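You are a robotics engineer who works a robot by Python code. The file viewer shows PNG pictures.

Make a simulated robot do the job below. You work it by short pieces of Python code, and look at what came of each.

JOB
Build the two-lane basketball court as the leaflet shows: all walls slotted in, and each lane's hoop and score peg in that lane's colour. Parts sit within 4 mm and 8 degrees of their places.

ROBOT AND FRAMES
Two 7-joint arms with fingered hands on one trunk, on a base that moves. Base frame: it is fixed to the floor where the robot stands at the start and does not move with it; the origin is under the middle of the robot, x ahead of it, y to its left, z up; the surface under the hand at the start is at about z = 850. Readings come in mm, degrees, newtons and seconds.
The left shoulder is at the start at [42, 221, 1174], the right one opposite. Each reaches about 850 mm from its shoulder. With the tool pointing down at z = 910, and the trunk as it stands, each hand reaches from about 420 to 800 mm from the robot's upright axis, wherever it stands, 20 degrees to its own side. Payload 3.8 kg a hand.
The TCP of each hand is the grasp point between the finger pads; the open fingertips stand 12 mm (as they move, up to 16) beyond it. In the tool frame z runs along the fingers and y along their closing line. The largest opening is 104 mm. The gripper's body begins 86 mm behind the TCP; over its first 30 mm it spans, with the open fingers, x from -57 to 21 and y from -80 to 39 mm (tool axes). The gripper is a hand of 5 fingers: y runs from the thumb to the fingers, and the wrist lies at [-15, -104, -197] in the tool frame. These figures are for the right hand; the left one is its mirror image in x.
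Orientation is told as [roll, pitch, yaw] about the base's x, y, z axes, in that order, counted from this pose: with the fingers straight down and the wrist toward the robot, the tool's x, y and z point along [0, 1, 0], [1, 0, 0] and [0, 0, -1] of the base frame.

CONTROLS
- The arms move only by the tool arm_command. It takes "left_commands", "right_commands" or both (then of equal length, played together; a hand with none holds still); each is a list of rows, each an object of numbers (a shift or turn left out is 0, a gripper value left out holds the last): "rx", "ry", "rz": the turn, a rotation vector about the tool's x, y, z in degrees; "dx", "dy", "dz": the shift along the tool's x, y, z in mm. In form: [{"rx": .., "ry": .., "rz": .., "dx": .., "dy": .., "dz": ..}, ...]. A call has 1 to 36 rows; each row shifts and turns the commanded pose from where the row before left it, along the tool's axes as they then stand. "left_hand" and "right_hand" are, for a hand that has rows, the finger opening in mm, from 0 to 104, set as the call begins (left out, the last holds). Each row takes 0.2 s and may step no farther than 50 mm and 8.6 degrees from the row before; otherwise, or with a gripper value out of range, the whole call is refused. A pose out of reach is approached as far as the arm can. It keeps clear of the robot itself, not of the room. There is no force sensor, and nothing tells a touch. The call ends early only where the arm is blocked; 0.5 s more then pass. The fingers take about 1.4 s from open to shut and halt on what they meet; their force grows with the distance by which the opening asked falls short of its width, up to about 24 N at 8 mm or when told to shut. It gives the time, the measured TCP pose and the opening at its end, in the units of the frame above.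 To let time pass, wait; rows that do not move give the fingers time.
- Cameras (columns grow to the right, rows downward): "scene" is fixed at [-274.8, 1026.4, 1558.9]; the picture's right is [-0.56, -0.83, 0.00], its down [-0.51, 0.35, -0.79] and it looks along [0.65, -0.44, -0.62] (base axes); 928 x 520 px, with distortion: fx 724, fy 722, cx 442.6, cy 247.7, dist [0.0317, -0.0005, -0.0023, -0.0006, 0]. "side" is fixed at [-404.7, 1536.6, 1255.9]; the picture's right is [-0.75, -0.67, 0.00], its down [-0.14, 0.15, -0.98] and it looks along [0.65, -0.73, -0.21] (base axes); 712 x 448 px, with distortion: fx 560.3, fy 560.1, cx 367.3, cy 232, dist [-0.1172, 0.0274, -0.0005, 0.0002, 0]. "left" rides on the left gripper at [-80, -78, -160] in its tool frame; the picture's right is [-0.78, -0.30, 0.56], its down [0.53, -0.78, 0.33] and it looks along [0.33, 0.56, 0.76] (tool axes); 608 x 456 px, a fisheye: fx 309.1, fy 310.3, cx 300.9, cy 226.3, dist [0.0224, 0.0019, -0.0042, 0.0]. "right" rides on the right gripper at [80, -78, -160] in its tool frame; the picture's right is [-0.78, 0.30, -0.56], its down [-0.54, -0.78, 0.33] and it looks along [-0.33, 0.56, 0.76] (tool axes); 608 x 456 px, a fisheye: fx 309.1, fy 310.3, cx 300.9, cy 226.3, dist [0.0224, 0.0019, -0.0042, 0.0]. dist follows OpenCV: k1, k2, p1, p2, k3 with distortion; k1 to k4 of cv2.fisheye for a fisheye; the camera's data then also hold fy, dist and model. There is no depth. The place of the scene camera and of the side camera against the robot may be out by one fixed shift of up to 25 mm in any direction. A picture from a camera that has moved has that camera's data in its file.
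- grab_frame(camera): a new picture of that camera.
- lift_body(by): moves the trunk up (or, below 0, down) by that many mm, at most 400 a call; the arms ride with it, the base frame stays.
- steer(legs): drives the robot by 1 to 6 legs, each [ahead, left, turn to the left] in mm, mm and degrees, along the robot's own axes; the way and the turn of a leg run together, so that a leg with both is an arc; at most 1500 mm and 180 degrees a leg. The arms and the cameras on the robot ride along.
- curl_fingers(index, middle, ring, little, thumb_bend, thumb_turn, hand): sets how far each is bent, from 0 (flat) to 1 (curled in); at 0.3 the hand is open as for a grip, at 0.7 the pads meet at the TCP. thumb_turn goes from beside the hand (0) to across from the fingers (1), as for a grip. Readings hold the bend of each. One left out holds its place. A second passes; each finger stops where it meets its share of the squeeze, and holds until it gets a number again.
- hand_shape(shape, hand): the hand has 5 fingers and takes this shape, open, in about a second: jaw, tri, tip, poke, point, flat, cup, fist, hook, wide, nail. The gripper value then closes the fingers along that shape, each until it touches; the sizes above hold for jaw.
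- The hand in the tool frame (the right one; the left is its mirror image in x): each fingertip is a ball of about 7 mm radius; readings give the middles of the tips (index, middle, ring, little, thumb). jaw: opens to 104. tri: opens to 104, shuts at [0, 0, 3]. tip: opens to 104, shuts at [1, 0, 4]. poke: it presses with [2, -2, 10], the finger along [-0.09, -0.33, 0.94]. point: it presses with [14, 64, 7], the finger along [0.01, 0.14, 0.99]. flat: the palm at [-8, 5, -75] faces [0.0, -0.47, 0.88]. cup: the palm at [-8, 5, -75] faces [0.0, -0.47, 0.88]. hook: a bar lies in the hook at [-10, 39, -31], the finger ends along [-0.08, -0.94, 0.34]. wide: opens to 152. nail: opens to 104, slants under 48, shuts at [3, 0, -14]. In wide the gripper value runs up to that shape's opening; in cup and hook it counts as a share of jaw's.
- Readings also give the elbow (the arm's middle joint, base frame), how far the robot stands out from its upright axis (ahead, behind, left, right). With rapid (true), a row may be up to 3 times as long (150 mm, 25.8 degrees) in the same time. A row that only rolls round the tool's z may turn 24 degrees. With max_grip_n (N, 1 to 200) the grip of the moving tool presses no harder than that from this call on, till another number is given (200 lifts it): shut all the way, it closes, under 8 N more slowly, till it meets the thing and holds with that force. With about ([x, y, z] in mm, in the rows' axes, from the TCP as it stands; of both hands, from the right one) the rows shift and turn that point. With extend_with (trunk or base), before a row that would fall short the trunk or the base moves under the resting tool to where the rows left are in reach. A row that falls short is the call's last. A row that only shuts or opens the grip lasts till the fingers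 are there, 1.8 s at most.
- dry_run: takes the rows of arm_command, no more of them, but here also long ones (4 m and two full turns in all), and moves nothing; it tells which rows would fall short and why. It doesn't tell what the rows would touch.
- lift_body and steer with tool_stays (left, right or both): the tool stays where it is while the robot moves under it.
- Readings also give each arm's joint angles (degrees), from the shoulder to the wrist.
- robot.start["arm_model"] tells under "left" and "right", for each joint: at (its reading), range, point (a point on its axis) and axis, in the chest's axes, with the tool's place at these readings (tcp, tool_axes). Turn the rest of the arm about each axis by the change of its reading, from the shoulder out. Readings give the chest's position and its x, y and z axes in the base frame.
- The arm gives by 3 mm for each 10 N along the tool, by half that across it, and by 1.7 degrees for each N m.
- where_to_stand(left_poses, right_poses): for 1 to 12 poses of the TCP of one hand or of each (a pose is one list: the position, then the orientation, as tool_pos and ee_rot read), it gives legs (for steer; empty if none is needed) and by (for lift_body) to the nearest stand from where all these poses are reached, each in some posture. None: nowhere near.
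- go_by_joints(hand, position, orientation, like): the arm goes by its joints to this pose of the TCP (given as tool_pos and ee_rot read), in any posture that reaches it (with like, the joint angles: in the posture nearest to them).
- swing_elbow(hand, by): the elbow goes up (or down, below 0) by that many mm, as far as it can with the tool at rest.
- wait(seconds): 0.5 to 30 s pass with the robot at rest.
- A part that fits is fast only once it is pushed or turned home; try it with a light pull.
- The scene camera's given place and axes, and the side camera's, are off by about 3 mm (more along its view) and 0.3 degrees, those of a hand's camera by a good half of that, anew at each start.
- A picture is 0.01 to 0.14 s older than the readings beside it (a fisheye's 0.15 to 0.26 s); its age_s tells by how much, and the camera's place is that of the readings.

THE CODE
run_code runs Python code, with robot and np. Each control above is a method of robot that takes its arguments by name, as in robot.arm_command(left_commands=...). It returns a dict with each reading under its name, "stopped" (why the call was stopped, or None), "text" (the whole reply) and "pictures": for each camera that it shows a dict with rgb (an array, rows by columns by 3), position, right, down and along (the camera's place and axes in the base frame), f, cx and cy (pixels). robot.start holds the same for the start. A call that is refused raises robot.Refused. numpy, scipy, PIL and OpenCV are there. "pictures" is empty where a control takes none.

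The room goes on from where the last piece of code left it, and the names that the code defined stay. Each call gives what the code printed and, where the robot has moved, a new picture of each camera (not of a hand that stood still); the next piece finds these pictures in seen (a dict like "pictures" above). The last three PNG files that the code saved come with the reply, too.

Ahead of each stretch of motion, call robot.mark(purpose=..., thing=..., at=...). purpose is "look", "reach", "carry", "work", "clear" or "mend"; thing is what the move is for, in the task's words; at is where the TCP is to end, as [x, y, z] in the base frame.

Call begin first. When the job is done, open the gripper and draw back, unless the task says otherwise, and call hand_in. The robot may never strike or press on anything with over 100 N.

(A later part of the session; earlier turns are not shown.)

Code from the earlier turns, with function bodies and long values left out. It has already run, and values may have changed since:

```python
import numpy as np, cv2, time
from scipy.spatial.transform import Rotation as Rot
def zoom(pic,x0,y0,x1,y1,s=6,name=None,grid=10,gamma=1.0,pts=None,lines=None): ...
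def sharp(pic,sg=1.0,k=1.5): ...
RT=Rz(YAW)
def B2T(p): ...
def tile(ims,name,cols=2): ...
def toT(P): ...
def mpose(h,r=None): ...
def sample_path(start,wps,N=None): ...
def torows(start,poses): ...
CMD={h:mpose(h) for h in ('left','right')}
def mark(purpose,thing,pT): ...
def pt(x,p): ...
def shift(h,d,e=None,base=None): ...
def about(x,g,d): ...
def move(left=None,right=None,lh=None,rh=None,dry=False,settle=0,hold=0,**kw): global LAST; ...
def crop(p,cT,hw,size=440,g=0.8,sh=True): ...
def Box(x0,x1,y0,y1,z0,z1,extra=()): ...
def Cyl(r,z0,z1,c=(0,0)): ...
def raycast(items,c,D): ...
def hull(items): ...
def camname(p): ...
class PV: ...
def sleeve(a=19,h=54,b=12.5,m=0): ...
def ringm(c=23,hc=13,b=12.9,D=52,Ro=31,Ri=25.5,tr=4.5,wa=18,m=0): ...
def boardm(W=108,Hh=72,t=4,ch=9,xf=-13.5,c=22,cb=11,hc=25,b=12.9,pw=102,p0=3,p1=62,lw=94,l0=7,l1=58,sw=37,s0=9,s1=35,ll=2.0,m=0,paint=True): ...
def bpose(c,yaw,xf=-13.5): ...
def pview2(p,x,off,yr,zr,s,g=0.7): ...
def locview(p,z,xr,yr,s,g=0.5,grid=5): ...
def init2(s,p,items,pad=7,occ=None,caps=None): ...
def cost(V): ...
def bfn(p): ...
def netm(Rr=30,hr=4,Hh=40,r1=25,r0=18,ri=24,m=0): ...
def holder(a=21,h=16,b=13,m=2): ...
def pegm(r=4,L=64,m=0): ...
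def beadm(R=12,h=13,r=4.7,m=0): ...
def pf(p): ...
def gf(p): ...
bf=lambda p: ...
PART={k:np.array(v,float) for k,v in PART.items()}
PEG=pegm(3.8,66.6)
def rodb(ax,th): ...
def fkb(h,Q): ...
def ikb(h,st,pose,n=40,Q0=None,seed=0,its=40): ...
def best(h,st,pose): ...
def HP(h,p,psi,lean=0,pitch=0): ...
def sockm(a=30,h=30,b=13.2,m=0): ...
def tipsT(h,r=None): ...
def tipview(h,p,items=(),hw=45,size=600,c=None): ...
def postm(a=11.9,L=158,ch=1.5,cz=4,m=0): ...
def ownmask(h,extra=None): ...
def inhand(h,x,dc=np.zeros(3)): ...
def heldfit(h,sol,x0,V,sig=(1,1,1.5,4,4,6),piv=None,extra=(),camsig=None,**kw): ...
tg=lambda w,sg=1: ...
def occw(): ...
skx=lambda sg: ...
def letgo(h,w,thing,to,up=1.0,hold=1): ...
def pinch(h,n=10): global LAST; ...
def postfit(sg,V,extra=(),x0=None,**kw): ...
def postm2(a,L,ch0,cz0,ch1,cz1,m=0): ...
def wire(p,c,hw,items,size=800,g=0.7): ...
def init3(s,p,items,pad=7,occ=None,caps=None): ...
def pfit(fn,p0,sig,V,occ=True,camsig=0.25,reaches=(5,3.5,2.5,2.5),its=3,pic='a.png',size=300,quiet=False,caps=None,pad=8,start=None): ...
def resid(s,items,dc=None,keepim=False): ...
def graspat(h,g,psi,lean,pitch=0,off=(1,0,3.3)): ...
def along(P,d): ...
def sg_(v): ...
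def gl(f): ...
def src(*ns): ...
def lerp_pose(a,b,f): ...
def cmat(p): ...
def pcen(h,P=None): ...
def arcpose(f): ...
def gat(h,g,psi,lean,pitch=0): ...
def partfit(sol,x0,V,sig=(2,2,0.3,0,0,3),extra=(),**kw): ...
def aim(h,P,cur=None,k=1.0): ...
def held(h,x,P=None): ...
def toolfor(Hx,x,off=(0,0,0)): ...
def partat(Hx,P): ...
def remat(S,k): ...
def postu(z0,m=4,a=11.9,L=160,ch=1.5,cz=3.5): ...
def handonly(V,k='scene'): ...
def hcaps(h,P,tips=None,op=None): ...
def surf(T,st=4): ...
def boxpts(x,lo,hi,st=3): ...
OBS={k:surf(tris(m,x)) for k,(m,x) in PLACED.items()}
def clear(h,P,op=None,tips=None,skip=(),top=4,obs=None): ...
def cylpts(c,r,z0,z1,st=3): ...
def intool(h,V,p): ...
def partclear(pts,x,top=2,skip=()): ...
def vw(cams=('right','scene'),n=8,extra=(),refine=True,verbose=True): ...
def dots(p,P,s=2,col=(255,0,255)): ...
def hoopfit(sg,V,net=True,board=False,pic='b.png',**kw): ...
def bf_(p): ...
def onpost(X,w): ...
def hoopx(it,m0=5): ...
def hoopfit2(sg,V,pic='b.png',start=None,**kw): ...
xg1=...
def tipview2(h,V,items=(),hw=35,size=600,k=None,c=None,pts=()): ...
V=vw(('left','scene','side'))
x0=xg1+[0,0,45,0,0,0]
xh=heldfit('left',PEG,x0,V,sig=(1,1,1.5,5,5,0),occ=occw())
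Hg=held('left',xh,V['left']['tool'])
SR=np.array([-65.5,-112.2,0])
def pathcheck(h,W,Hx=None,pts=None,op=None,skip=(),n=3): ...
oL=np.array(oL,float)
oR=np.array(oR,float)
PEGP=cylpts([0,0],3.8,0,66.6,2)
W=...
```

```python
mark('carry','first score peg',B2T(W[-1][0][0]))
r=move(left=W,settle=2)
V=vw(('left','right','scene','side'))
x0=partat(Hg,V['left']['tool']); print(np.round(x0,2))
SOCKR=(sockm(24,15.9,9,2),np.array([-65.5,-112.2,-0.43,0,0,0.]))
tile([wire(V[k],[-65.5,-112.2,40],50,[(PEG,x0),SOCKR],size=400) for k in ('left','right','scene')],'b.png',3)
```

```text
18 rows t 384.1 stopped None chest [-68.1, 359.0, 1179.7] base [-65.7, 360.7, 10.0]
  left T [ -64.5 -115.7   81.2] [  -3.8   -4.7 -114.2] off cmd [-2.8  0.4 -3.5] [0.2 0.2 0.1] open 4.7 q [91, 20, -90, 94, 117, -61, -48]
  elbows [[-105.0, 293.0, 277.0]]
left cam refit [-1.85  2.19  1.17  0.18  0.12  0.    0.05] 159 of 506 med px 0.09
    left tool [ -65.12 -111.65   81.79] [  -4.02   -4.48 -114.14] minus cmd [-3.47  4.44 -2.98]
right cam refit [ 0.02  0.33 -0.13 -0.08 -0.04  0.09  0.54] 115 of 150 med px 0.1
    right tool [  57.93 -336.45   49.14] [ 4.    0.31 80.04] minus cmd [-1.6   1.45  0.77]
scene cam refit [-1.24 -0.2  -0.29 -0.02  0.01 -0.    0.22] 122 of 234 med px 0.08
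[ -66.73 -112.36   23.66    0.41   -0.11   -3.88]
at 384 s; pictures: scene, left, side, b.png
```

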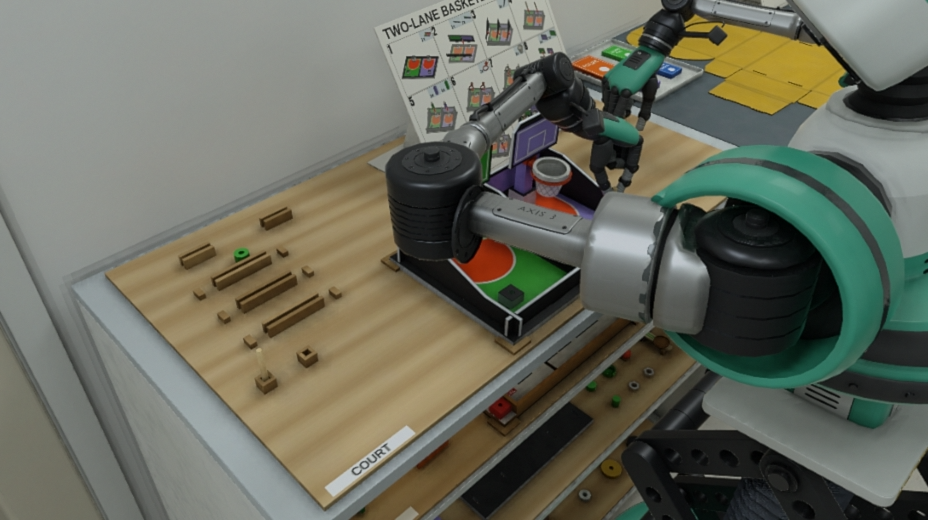

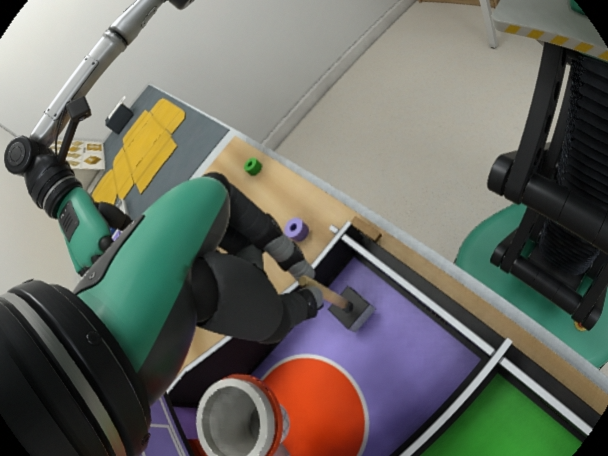

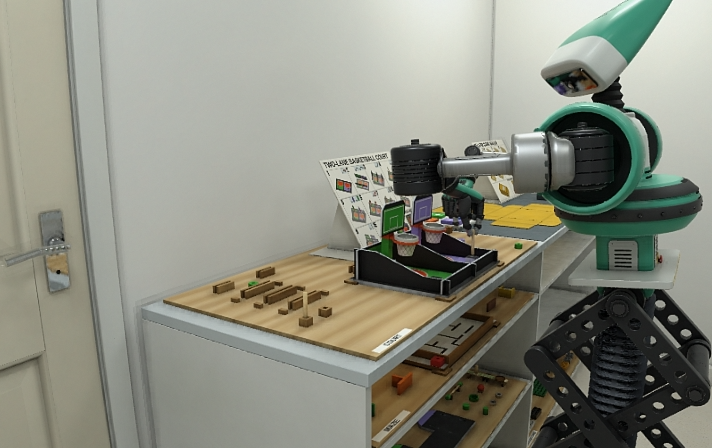

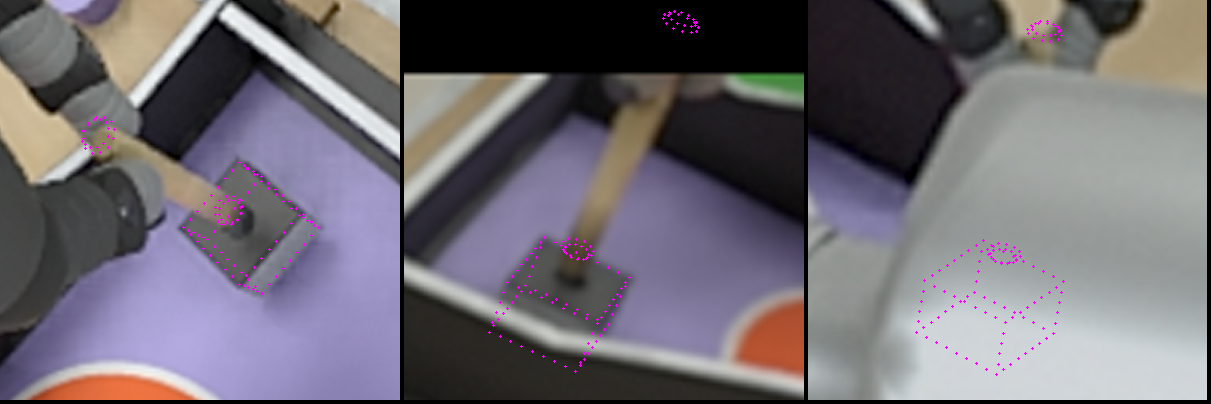

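```python
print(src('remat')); print(PEG[0][0][3][:3], PEG[1][0][3][:3], len(PEG[0][0][3])); 
tile([crop(V[k],[-65.5,-112.2,25],28,size=600,g=0.6) for k in ('left','right')],'b.png',2)
```

```text
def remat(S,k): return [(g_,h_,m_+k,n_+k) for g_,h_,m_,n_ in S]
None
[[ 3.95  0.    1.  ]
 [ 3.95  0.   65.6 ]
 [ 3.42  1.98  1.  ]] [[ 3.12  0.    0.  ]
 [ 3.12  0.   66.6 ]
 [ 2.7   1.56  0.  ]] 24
at 384 s; pictures: b.png
```

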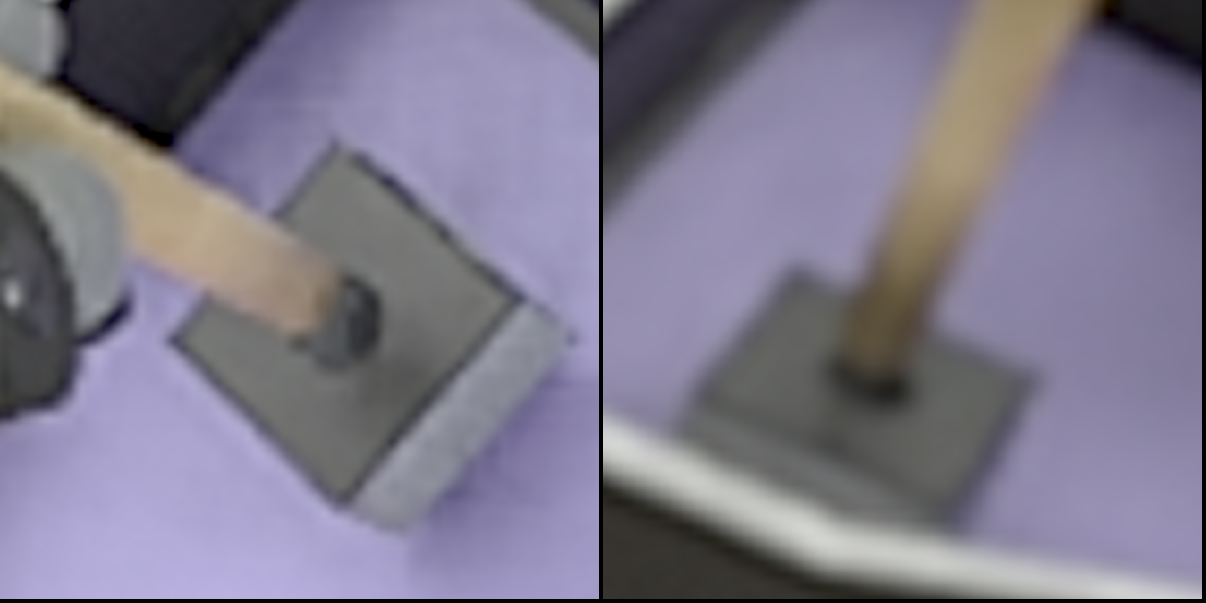

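```python
def psock(a=24,h=15.9,rh=4.2,m=2): return [(Box(-a/2,a/2,-a/2,a/2,0,h),Cyl(rh,0.5,h+1),m,m+1)]
def pegfit(h,x0,S,V,sig=(1.5,1.5,2,3,3),cams=None,size=(0.5,0.3),L=0.0,rp=3.8,**kw):
    g=B2T(mpose(h)[0]+mpose(h)[1]@[0,0,4]); x0=np.array(x0,float)
    def fn(p): 
        sol=[(Cyl(p[10],0.7,66.6+p[11]-0.7),None,0,1),(Cyl(p[10]-0.7,0,66.6+p[11]),None,0,1)]
        return [(sol,about(x0,g,np.r_[p[:5],0])),(psock(p[8],15.9,p[9]),np.array([p[5],p[6],p[7],0,0,0.]))]
    p=pfit(fn,[0,0,0,0,0,S[0],S[1],-0.43,24,4.2,rp,0],list(sig)+[1,1,0.3,size[0],size[1],0.1,L],{k:V[k] for k in (cams or V)},occ=occw(),camsig=kw.pop('camsig',0.5),quiet=True,**kw)
    x=about(x0,g,np.r_[p[:5],0]); print(' peg',np.round(x,2).tolist(),'sock',np.round(p[5:],2).tolist(),'\n foot-hole',np.round(x[:3]-[p[5],p[6],p[7]+15.9],2),'sd',np.round(pfit.sd,2).tolist(),{k:(int(v.use.sum()),round(float(np.median(np.linalg.norm((v.syn-v.im)[v.use],axis=1))),1)) for k,v in pfit.PVs.items()},{k:np.round(v,1).tolist() for k,v in pfit.DC.items()})
    return x,p
print(PEG[0][1:],PEG[1][1:])
xp,p=pegfit('left',x0-[0,0,2,0,0,0],SR,V,cams=('left','right','side'),L=1.0,size=(0.5,0.3))
```

```text
(None, 0, 0) (None, 0, 0)
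   steps [2.24, 1.33, 1.1, 1.56, 1.11, 0.37, 0.41]
 peg [-65.68, -114.56, 21.75, -0.99, 0.1, -3.87] sock [-65.14, -111.9, -0.41, 26.05, 4.33, 3.9, 0.5] 
 foot-hole [-0.53 -2.66  6.26] sd [0.33, 0.64, 0.67, 0.54, 0.23, 0.31, 0.4, 0.25, 0.1, 0.26, 0.06, 0.72] {'left': (1872, 5.6), 'right': (1000, 4.5), 'side': (261, 13.0)} {'left': [0.2, 0.1, -0.3], 'right': [0.1, 0.2, 0.3], 'side': [-0.6, -0.2, -0.1]}
at 384 s; pictures: a.png
```

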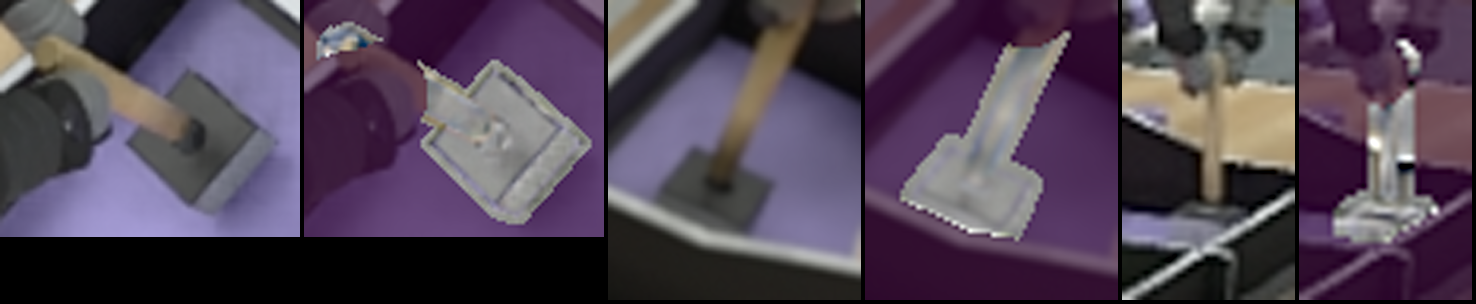

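```python
SR=np.array([p[5],p[6],0]); 
Hg=held('left',xp,V['left']['tool'])
xt=np.array([SR[0],SR[1],15.5+2.3,0,0,xp[5]])
P=aim('left',toolfor(Hg,xt),V['left']['tool'])
r=move(left=[(P,4)],settle=2)
V=vw(('left','right','side'))
x0=partat(Hg,V['left']['tool']); print(np.round(x0,2))
def psock(a=26,h=15.9,rh=4.3,m=2): return [(Box(-a/2,a/2,-a/2,a/2,0,h),Cyl(rh,0.5,h+1),m,m+1)]
def pegfit(h,x0,S,V,sig=(1.0,1.0,1.0,2,2),cams=None,**kw):
    g=B2T(mpose(h)[0]+mpose(h)[1]@[0,0,4]); x0=np.array(x0,float)
    sol=[(Cyl(3.9,0.7,66.3),None,0,0),(Cyl(3.2,0,67),None,0,0)]
    def fn(p): return [(sol,about(x0,g,np.r_[p[:5],0])),(psock(26,15.9,4.33),np.array([p[5],p[6],p[7],0,0,0.]))]
    p=pfit(fn,[0,0,0,0,0,S[0],S[1],-0.43],list(sig)+[0.7,0.7,0.3],{k:V[k] for k in (cams or V)},occ=occw(),camsig=kw.pop('camsig',0.5),quiet=True,**kw)
    x=about(x0,g,np.r_[p[:5],0]); print(' peg',np.round(x,2).tolist(),'sock',np.round(p[5:],2).tolist(),'\n foot-hole',np.round(x[:3]-[p[5],p[6],p[7]+15.9],2),'sd',np.round(pfit.sd,2).tolist(),{k:(int(v.use.sum()),round(float(np.median(np.linalg.norm((v.syn-v.im)[v.use],axis=1))),1)) for k,v in pfit.PVs.items()},{k:np.round(v,1).tolist() for k,v in pfit.DC.items()})
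    return x,p
xp,p=pegfit('left',x0,SR,V)
tile([crop(V[k],[-65.5,-112.2,20],22,size=600,g=0.6) for k in ('left','right')],'b.png',2)
```

```text
4 rows t 385.4 stopped None chest [-68.0, 359.1, 1179.7] base [-65.7, 360.7, 10.0]
  left T [ -60.8 -112.8   78.8] [  -4.    -4.1 -114.2] off cmd [ 0.5  1.7 -2. ] [ 0.2 -0.2  0.1] open 4.7 q [91, 20, -90, 94, 117, -61, -48]
  elbows [[-106.0, 292.0, 277.0]]
left cam refit [-1.9   1.73  0.47  0.23  0.04  0.09  0.03] 161 of 504 med px 0.09
    left tool [ -64.39 -109.81   78.75] [  -4.2    -3.9  -114.14] minus cmd [-3.09  4.65 -2.11]
right cam refit [-0.35  0.2  -0.09 -0.06 -0.06  0.08  0.53] 109 of 142 med px 0.09
    right tool [  57.76 -336.41   49.1 ] [ 4.    0.29 80.02] minus cmd [-1.76  1.48  0.73]
[ -64.87 -112.08   18.68   -0.38    0.07   -3.89]
   steps [0.68, 0.4, 0.36, 0.18]
 peg [-64.5, -111.78, 18.57, 0.28, -0.51, -3.89] sock [-64.97, -111.91, -0.48] 
 foot-hole [0.47 0.13 3.15] sd [0.3, 0.45, 0.51, 0.29, 0.16, 0.29, 0.36, 0.24] {'left': (1966, 6.4), 'right': (955, 4.3), 'side': (271, 13.9)} {'left': [0.3, 0.2, -0.1], 'right': [0.3, 0.2, 0.2], 'side': [-0.6, -0.3, 0.0]}
at 385 s; pictures: scene, left, side, a.png, b.png
```

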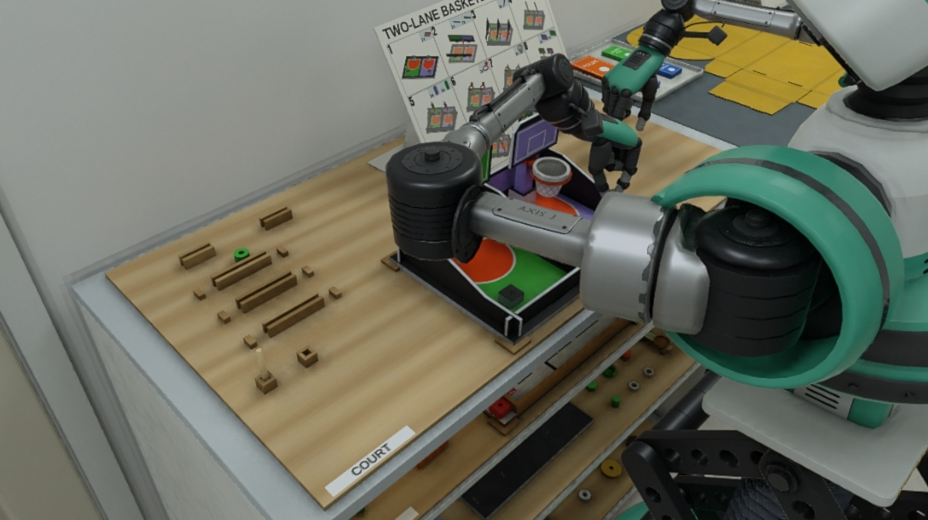

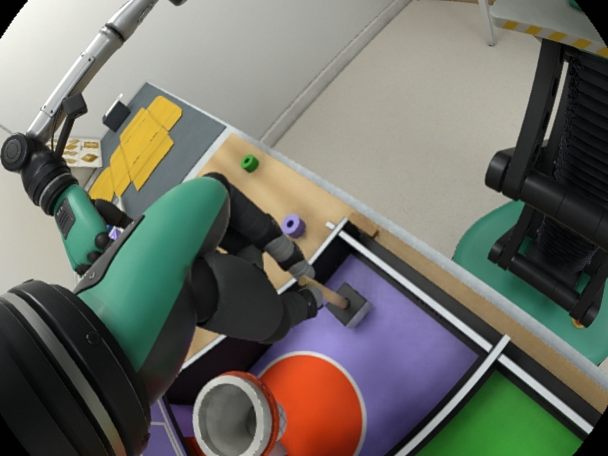

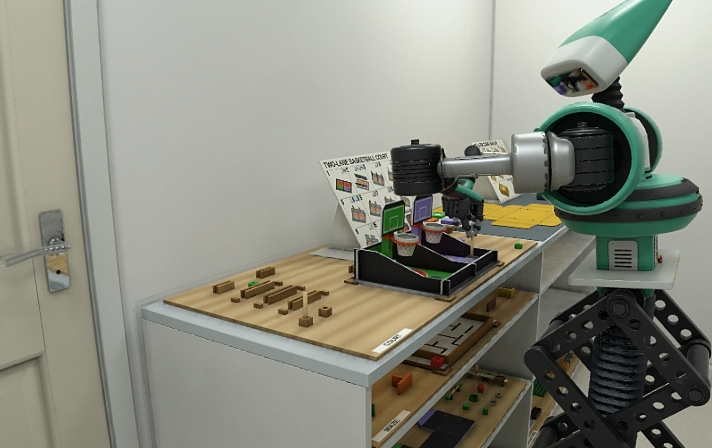

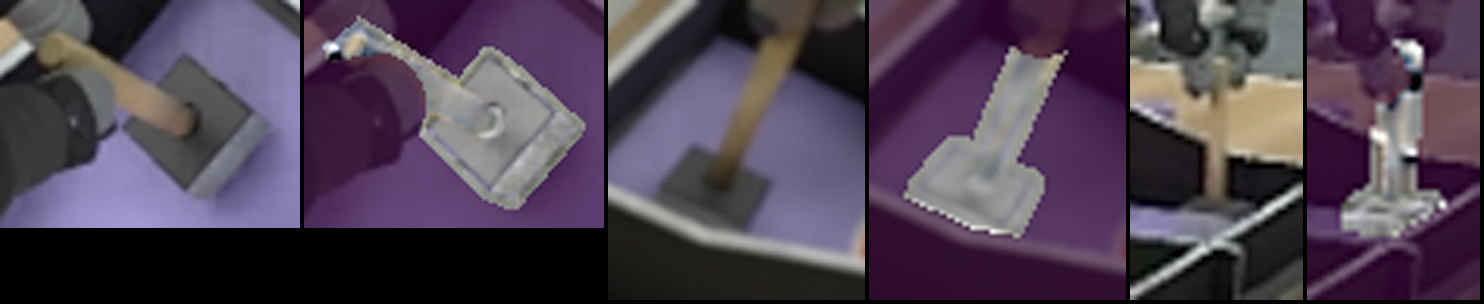

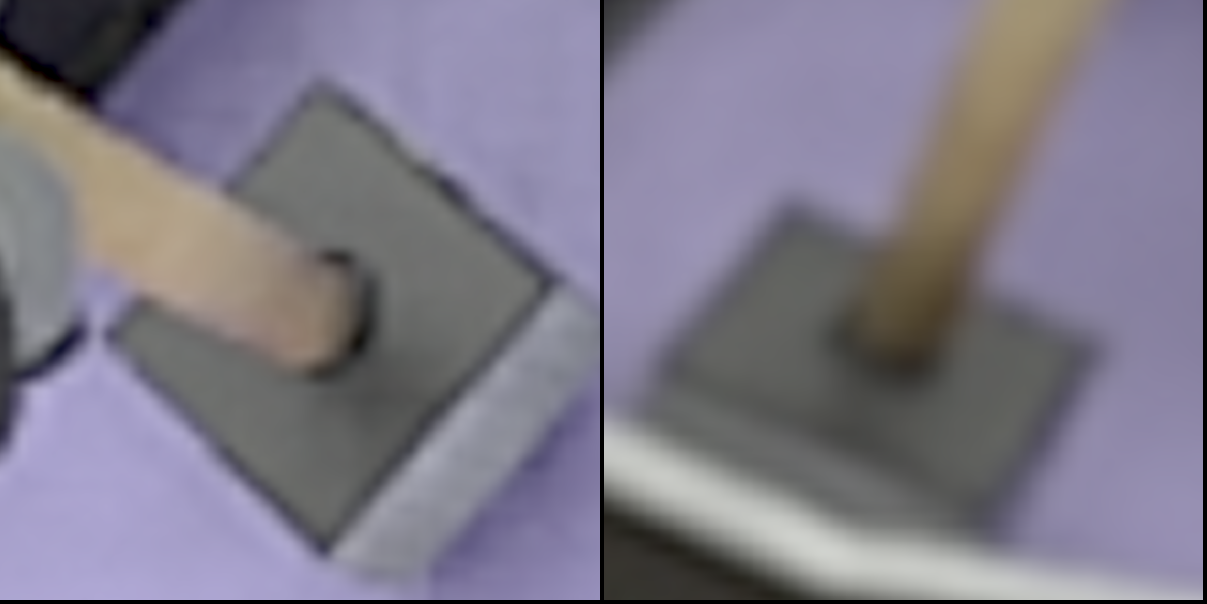

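```python
Hg=held('left',xp,V['left']['tool'])
mark('work','first score peg',B2T(shift('left',[-0.4,-0.1,-18.5])[0]))
r=move(left=[(shift('left',[-0.4,-0.1,-1.5]),2),(shift('left',[-0.4,-0.1,-8.2]),2.5)],settle=2)
V=vw(('left','right','side'))
x0=partat(Hg,V['left']['tool']); print(np.round(x0,2))
xp2,p=pegfit('left',x0,SR,V,sig=(1,1,3,2,2))
tile([crop(V[k],[-65.5,-112.2,35],40,size=600,g=0.6) for k in ('left','right')],'b.png',2)
```

```text
7 rows t 386.8 stopped None chest [-68.0, 359.1, 1179.7] base [-65.7, 360.7, 10.0]
  left T [ -62.5 -112.1   70.7] [  -4.    -4.1 -114.2] off cmd [-0.9  2.5 -1.9] [ 0.2 -0.2  0.1] open 4.7 q [90, 20, -90, 93, 116, -60, -48]
  elbows [[-106.0, 290.0, 271.0]]
left cam refit [-1.74  1.9   1.45  0.29  0.08  0.01  0.05] 158 of 504 med px 0.11
    left tool [ -64.08 -110.03   70.24] [  -4.2    -3.91 -114.15] minus cmd [-2.38  4.53 -2.42]
right cam refit [-0.22  0.14  0.06 -0.07 -0.04  0.08  0.54] 106 of 136 med px 0.11
    right tool [  57.84 -336.53   49.21] [ 4.01  0.31 80.03] minus cmd [-1.69  1.36  0.84]
[ -64.2  -112.01   10.06    0.28   -0.51   -3.89]
   steps [2.31, 2.29, 2.25, 2.1, 1.98, 1.26, 1.68]
 peg [-65.16, -112.34, 6.95, -0.66, 0.67, -3.89] sock [-65.15, -112.05, -0.43] 
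 foot-hole [-0.01 -0.29 -8.52] sd [0.31, 0.59, 0.87, 0.74, 0.3, 0.28, 0.36, 0.25] {'left': (1745, 5.3), 'right': (874, 4.9), 'side': (235, 16.5)} {'left': [0.1, -0.1, -0.2], 'right': [0.1, 0.2, 0.2], 'side': [-0.4, -0.2, 0.1]}
at 387 s; pictures: scene, left, side, a.png, b.png
```

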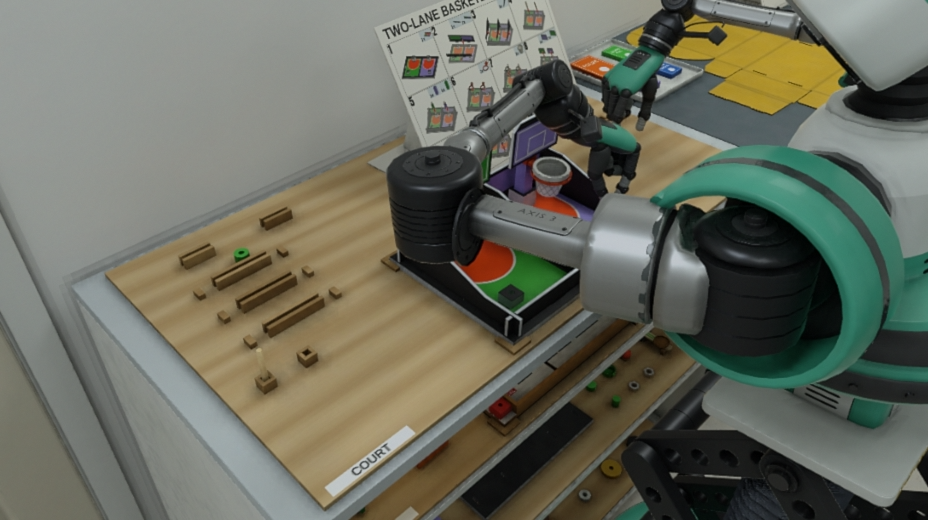

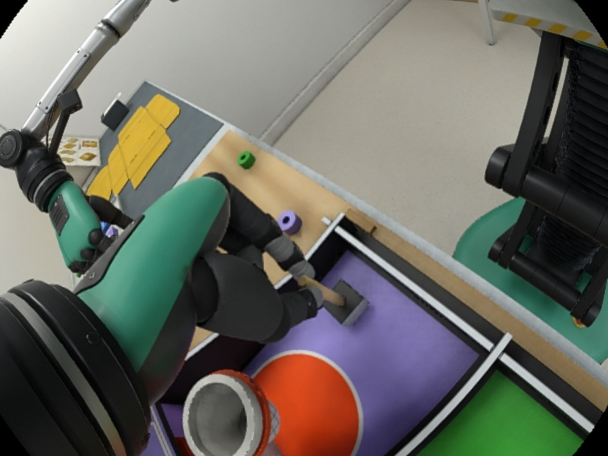

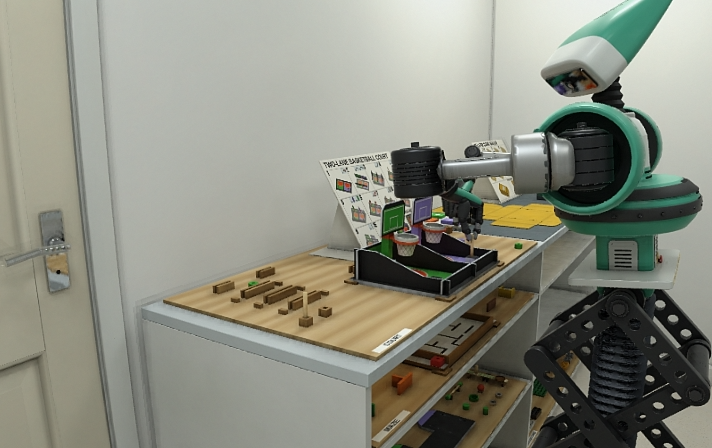

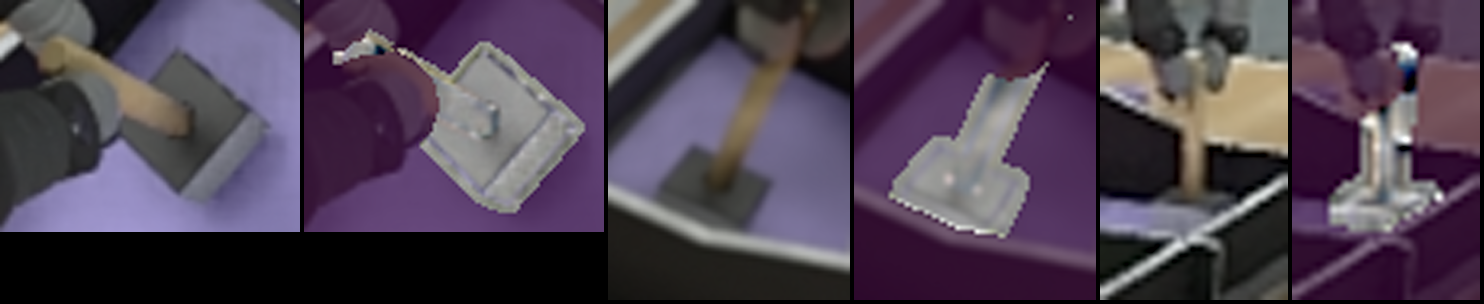

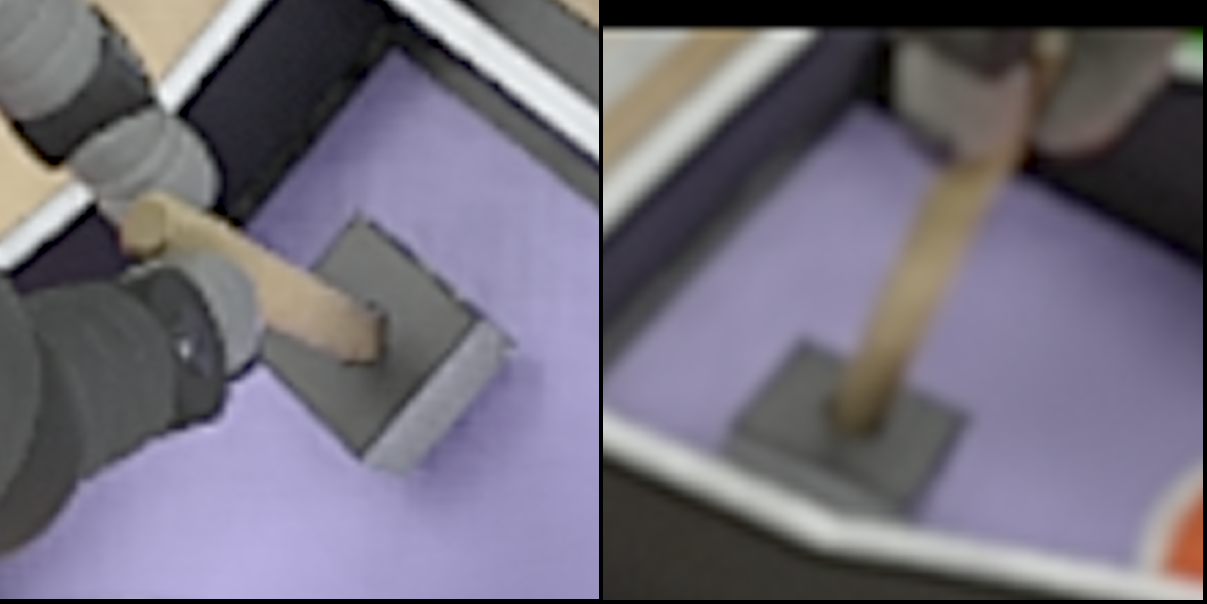

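```python
Vprev=V
r=move(left=[(shift('left',[-0.2,0,-11.5]),3)],settle=2)
V=vw(('left','right','side'))
x0=partat(Hg,V['left']['tool']); print(np.round(x0,2))
def rawcrop(p,c,r=40,s=7,g=0.6): return zoom(sharp(p,1.0,0.6),c[0]-r,c[1]-r,c[0]+r,c[1]+r,s,grid=0,gamma=g)
tile([rawcrop(Vprev['left'],(322,290)),rawcrop(V['left'],(322,290))],'b.png',2)
xp3,p=pegfit('left',np.r_[x0[:2],0,x0[3:]],SR,V,sig=(1,1,3,2,2))
```

```text
7 rows t 388.5 stopped None chest [-68.2, 359.1, 1179.7] base [-65.7, 360.6, 10.0]
  left T [ -61.9 -112.    59.9] [  -3.9   -4.1 -114.2] off cmd [-0.   2.6 -1.2] [ 0.3 -0.2  0.1] open 5.5 q [89, 20, -91, 93, 115, -60, -49]
  elbows [[-108.0, 291.0, 267.0]]
left cam refit [-0.49  1.17  0.61  0.15  0.04  0.07  0.02] 149 of 497 med px 0.1
    left tool [ -63.77 -109.95   60.3 ] [  -4.11   -3.9  -114.16] minus cmd [-1.87  4.61 -0.86]
right cam refit [-0.22  0.45 -0.29 -0.06 -0.    0.04  0.54] 102 of 129 med px 0.11
    right tool [  57.62 -336.27   48.85] [ 4.05  0.29 79.99] minus cmd [-1.91  1.62  0.48]
[ -63.79 -111.96    0.12    0.25   -0.6    -3.9 ]
   steps [3.77, 1.16, 0.57, 1.52, 0.89, 0.66, 1.1]
 peg [-65.08, -112.54, -3.45, -0.52, 0.89, -3.89] sock [-65.19, -111.95, -0.42] 
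 foot-hole [  0.1   -0.59 -18.93] sd [0.32, 0.59, 0.78, 0.57, 0.3, 0.28, 0.34, 0.25] {'left': (1684, 5.7), 'right': (762, 4.3), 'side': (201, 14.5)} {'left': [0.2, 0.1, -0.1], 'right': [-0.0, 0.2, 0.1], 'side': [-0.3, -0.2, 0.0]}
at 388 s; pictures: scene, left, side, b.png, a.png
```

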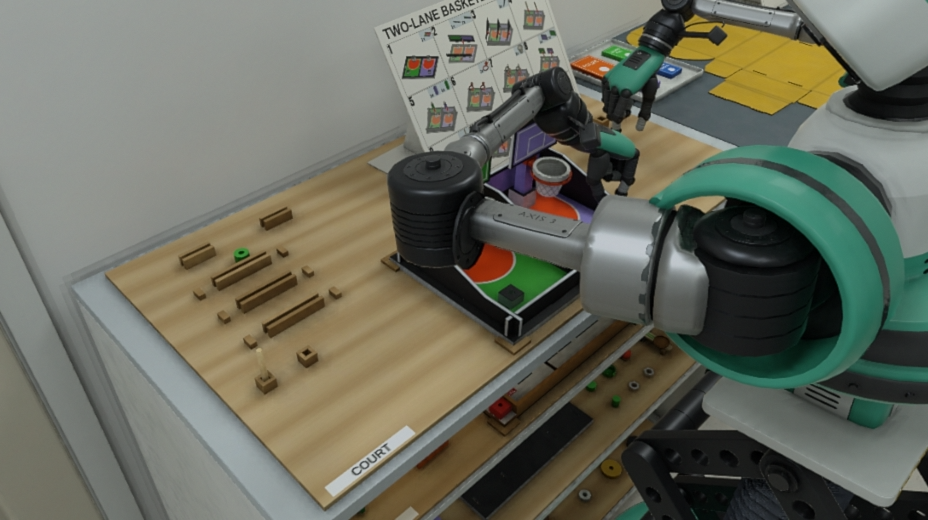

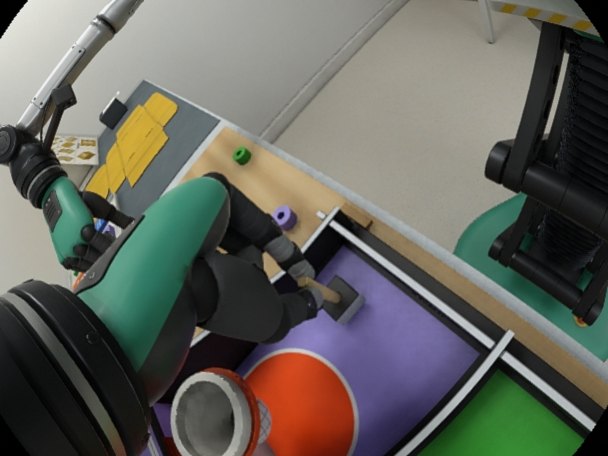

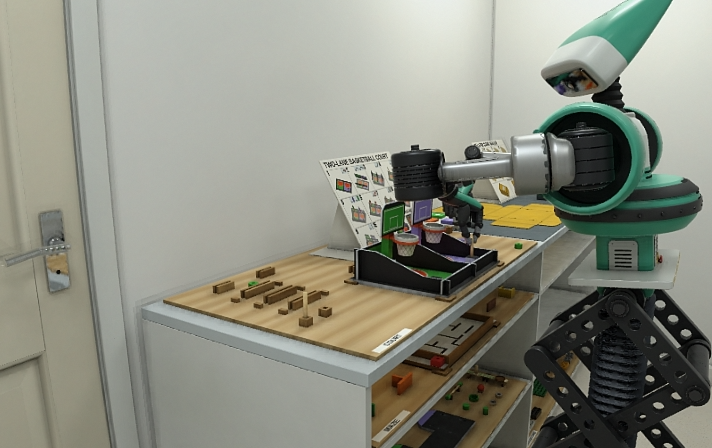

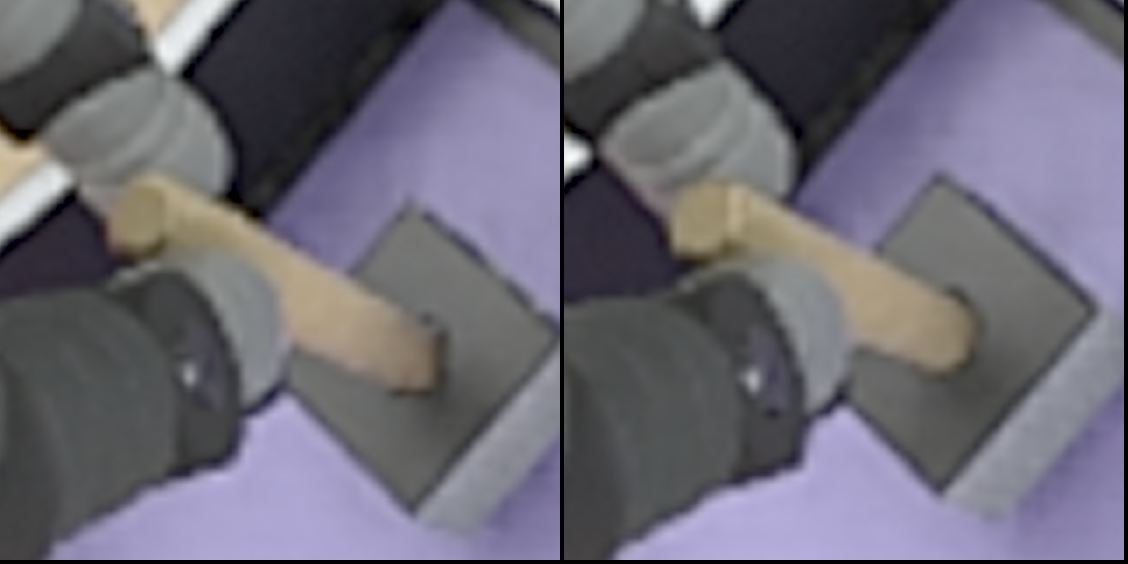

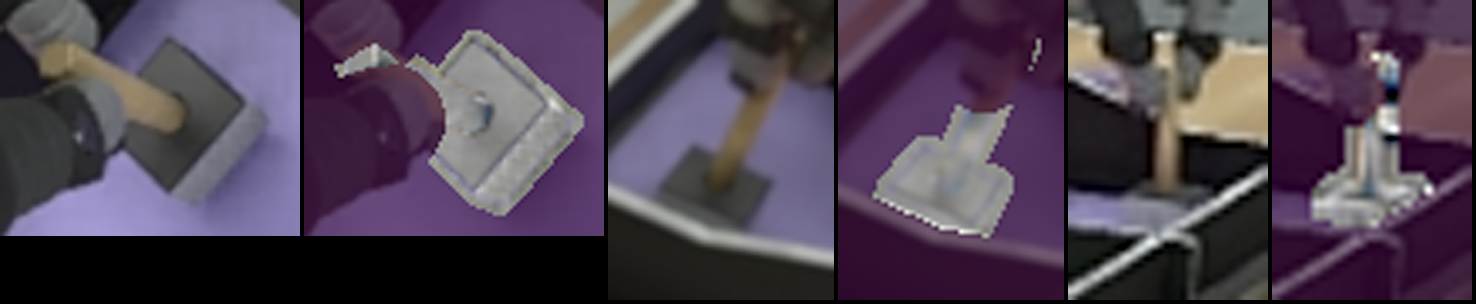

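```python
r=letgo('left',24,'first score peg',B2T(shift('left',[0,0,30])[0]),up=1.5)
V=vw(('left','right','side'))
xp3,p=pegfit('left',np.r_[SR[:2],0,0,0,0],SR,V,sig=(1,1,3,2,2))
tile([crop(V[k],[-65.5,-112.2,40],45,size=500,g=0.6) for k in ('left','right')],'b.png',2)
```

```text
2 rows t 390.4 stopped None chest [-68.0, 359.1, 1179.7] base [-65.7, 360.7, 10.0]
  left T [ -62.  -111.6   59.7] [  -4.    -4.1 -114.2] off cmd [-0.1  3.  -2.9] [ 0.2 -0.2  0.1] open 24.6 q [89, 20, -91, 93, 115, -60, -49]
  elbows [[-108.0, 291.0, 267.0]]
  tips [[0.2, 19.6, 3.9], [8.4, -5.9, -47.9], [24.7, -8.0, -56.2], [35.8, -8.9, -62.2], [-0.6, -19.7, 3.1]]
left cam refit [-0.53  1.22 -0.06  0.11  0.02  0.06  0.04] 135 of 486 med px 0.1
    left tool [ -63.85 -109.7    59.62] [  -4.14   -3.91 -114.16] minus cmd [-1.96  4.86 -3.04]
right cam refit [-0.04  0.23  0.09 -0.08 -0.    0.08  0.54] 96 of 124 med px 0.11
    right tool [  57.9  -336.57   49.19] [ 4.05  0.32 80.02] minus cmd [-1.63  1.32  0.82]
   steps [0.84, 1.53, 1.86, 1.37, 1.72, 1.36, 1.59]
 peg [-65.12, -110.47, 0.28, 0.74, -0.26, 0.0] sock [-65.09, -112.12, -0.33] 
 foot-hole [ -0.03   1.66 -15.29] sd [0.26, 0.37, 0.42, 0.41, 0.16, 0.26, 0.34, 0.24] {'left': (2036, 6.0), 'right': (824, 5.2), 'side': (250, 18.0)} {'left': [0.4, -0.2, -0.5], 'right': [0.1, 0.2, 0.2], 'side': [-0.3, -0.1, -0.0]}
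at 390 s; pictures: scene, left, side, a.png, b.png
```

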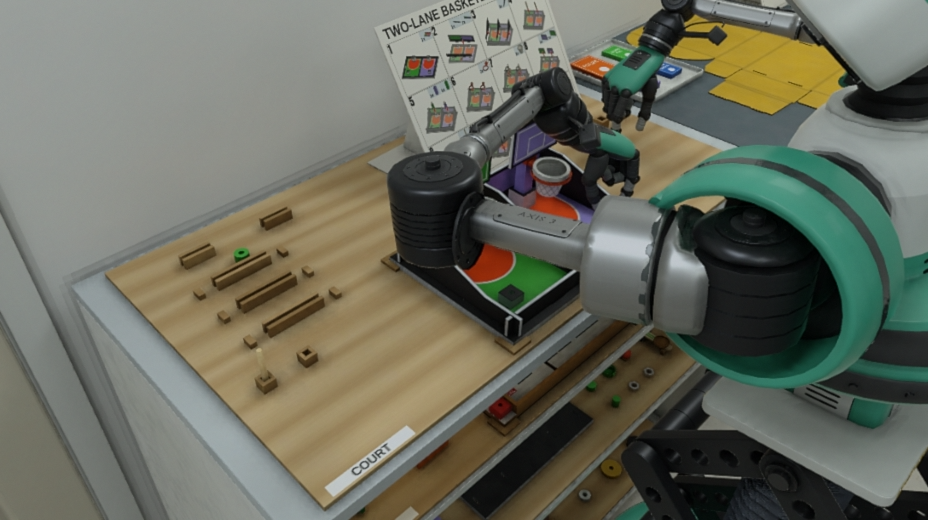

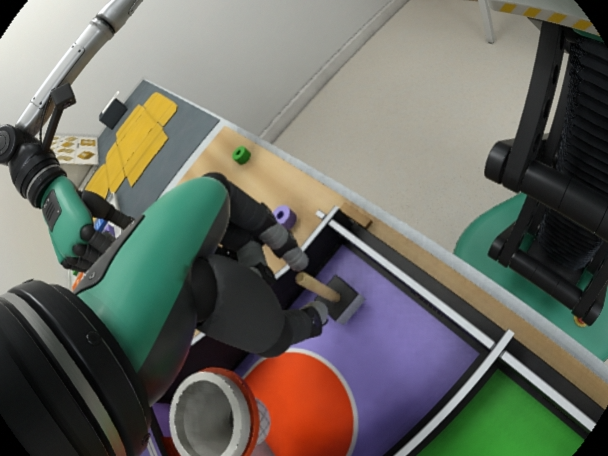

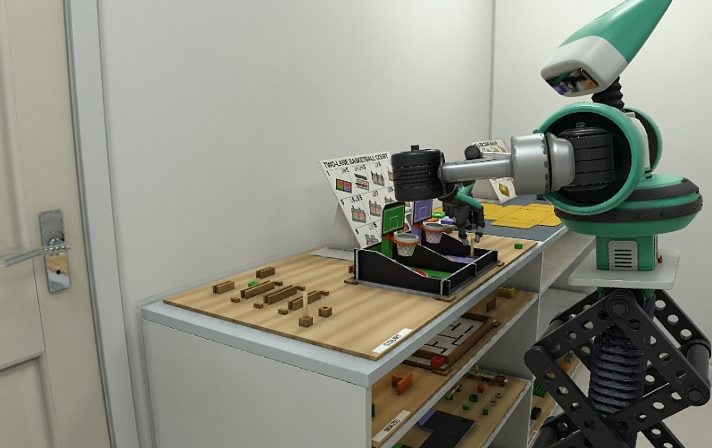

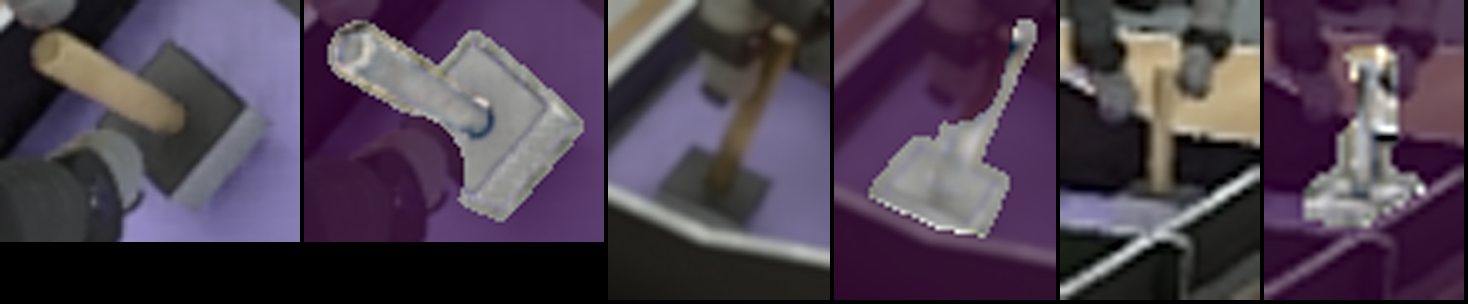

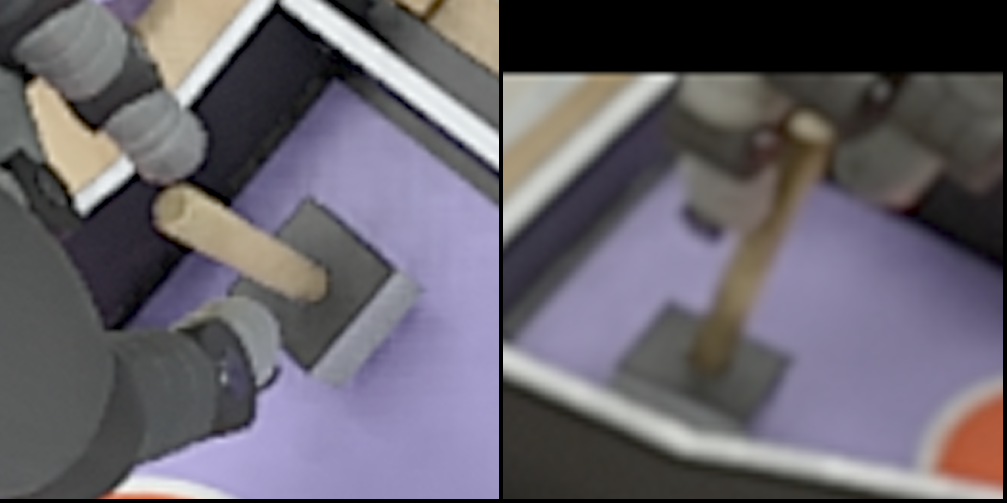

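```python
SR=np.array([-65.1,-112.0,0]); OBS['pegR']=cylpts(SR[:2],3.9,15,67); OBS.pop('G1',None)
Hg1=Hg
a=Hg[0][:,2]; print('axis in tool',np.round(a,3),'at 57:',np.round(Hg[1]+57*a,2),'at 55:',np.round(Hg[1]+55*a,2))
for yaw in (0,-6,-12,-18):
    P=toolfor(Hg,[47.5,441.6,-10,0,0,yaw]); Q=toolfor(Hg,[-65.3,112.2,0,0,0,yaw]); Q2=toolfor(Hg,[-65.3,130,50,0,0,yaw])
    print(yaw,np.round(toT(P)[1],1),'pick',np.round(best('left',(-427,1),P)[0],1),'place',np.round(best('left',(-427,1),Q)[0],1),np.round(best('left',(-427,1),Q2)[0],1),clear('left',Q,op=24,top=2))
x=partfit(PEG,PART['G2'],{k:vw((k,),verbose=False)[k] for k in ('scene','side')},sig=(2,2,0.2,1.5,1.5,0),extra=[(holder(a=19,b=10),np.array([47.5,441.6,-10,0,0,0.]))],occ=occw())
```

```text
axis in tool [-0.08  0.08 -0.99] at 57: [0.56 2.06 3.3 ] at 55: [0.72 1.91 5.29]
0 [  -4.6   -4.3 -110.2] pick 6.6 place 31.7 30.7 [(13.6, 'ringL', 'lit1'), (15.6, 'netL', 'lit1')]
-6 [  -4.6   -4.3 -116.2] pick 3.1 place 34.3 33.2 [(17.3, 'ringL', 'lit1'), (19.5, 'netL', 'lit1')]
-12 [  -4.6   -4.3 -122.2] pick 0.1 place 36.7 34.0 [(19.9, 'ringL', 'lit2'), (21.9, 'netL', 'lit2')]
Traceback (most recent call last):
  File "code257", line 6, in <module>
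    print(yaw,np.round(toT(P)[1],1),'pick',np.round(best('left',(-427,1),P)[0],1),'place',np.round(best('left',(-427,1),Q)[0],1),np.round(best('left',(-427,1),Q2)[0],1),clear('left',Q,op=24,top=2))
                                                    ~~~~~~~~~~~~~~~~~~~~~~~^^^
TypeError: 'NoneType' object is not subscriptable
at 390 s; pictures: none, as the robot has not moved
```

```python
for psi in (-110,-100,-90,-80):
    P=gat('left',[47.5,441.6,47.5],psi,4,-4); P2=gat('left',[47.5,441.6,95],psi,4,-4); print(psi,np.round(toT(P)[1],1),np.round(best('left',(-427,1),P)[0],1),np.round(best('left',(-427,1),P2)[0],1),clear('left',P,op=24,top=2,skip=('G2',)))
Vs=vw(('scene','side'))
xg2=partfit(PEG,PART['G2'],Vs,sig=(2,2,0.2,1.5,1.5,0),extra=[(holder(a=19,b=10),np.array([47.5,441.6,-10,0,0,0.]))],occ=occw())
```

```text
-110 [  -4.     4.  -110.3] 14.5 9.5 [(210.1, 'gb2', 'lit1'), (221.6, 'bw', 'lit1')]
-100 [  -4.     4.  -100.3] 24.6 18.9 [(206.6, 'gb2', 'lit1'), (227.4, 'bw', 'ring1')]
-90 [ -4.    4.  -90.3] 29.3 23.5 [(204.8, 'gb2', 'lit1'), (231.4, 'bw', 'ring1')]
-80 [ -4.    4.  -80.3] 32.5 28.7 [(205.1, 'gb2', 'lit1'), (233.9, 'bw', 'mid1')]
scene cam refit [-1.23 -0.14 -0.11 -0.01  0.01 -0.02  0.24] 122 of 231 med px 0.09
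   steps [1.05, 0.41, 0.34, 0.09]
 part [47.73, 441.72, -10.0, -0.22, 0.24, 0.0] sd [0.82, 0.53, 0.19, 0.54, 0.75, 0.0] {'scene': (852, 4.0), 'side': (498, 9.5)} {'scene': [0.5, 0.6, 0.2], 'side': [-0.6, -0.6, 0.1]}
at 390 s; pictures: a.png
```

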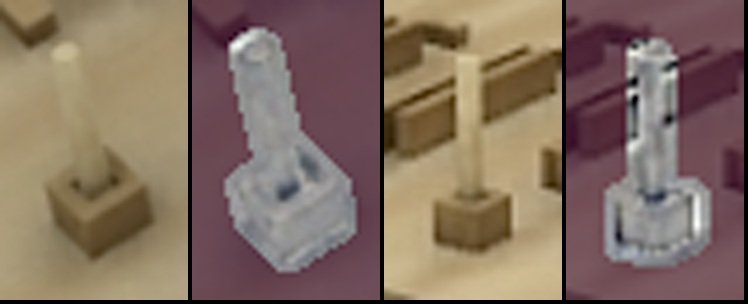

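```python
for psi in (-100,-90,-80):
    P=gat('left',[47.5,441.6,47.5],psi,4.5,4.2); P2=gat('left',[47.5,441.6,95],psi,4.5,4.2); print(psi,np.round(toT(P)[1],1),np.round(best('left',(-427,1),P)[0],1),np.round(best('left',(-427,1),P2)[0],1))
def off(P,o): return P[0]+RT@np.array(o,float),P[1]
g2=pt(xg2,[0,0,57]); print(g2)
W=[(shift('left',[0,0,38]),16,8),(off(gat('left',[-72,225,108],-105,4.5,4.2),oL),48,70),(off(gat('left',g2+[-4,-8,48],-88,4.5,4.2),oL),42,15),(off(gat('left',g2+[0,0,27],-88,4.5,4.2),oL),14)]
pathcheck('left',W,op=24,skip=('pegR',))
print(clear('left',V['left']['tool'],op=24))
PS=sample_path(CMD['left'],W)
print([ (np.round(B2T(P[0])-oL).tolist(),clear('left',off(P,-oL),op=24,top=1,obs={'pegR':OBS['pegR']})[0][0]) for P in PS[:7]])
```

```text
-100 [ -4.5  -4.2 -99.7] 16.8 15.0
-90 [ -4.5  -4.2 -89.7] 21.3 21.3
-80 [ -4.5  -4.2 -79.7] 29.4 24.8
[ 47.97 441.94  47.  ]
18 rows; hand (12.6, 'G2', 'th2', 17, [49.0, 442.0, 77.0]) part (1000000000.0,) 
 every row is in reach
left fingertips at the last pose, as now bent (base frame): [[335.0, 855.0, 944.0], [342.0, 885.0, 993.0], [357.0, 891.0, 1000.0], [368.0, 896.0, 1005.0], [327.0, 894.0, 942.0]]
[(3.5, 'pegR', 'idx2'), (27.4, 'sw3', 'idx2'), (27.9, 'ringR', 'th1'), (30.3, 'netR', 'th1')]
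[([-64.0, -110.0, 69.0], 3.4), ([-64.0, -110.0, 84.0], 9.7), ([-64.0, -97.0, 99.0], 19.8), ([-65.0, -52.0, 101.0], 40.0), ([-66.0, -6.0, 102.0], 80.1), ([-67.0, 39.0, 104.0], 123.4), ([-68.0, 84.0, 106.0], 164.0)]
at 390 s; pictures: scene, side
```

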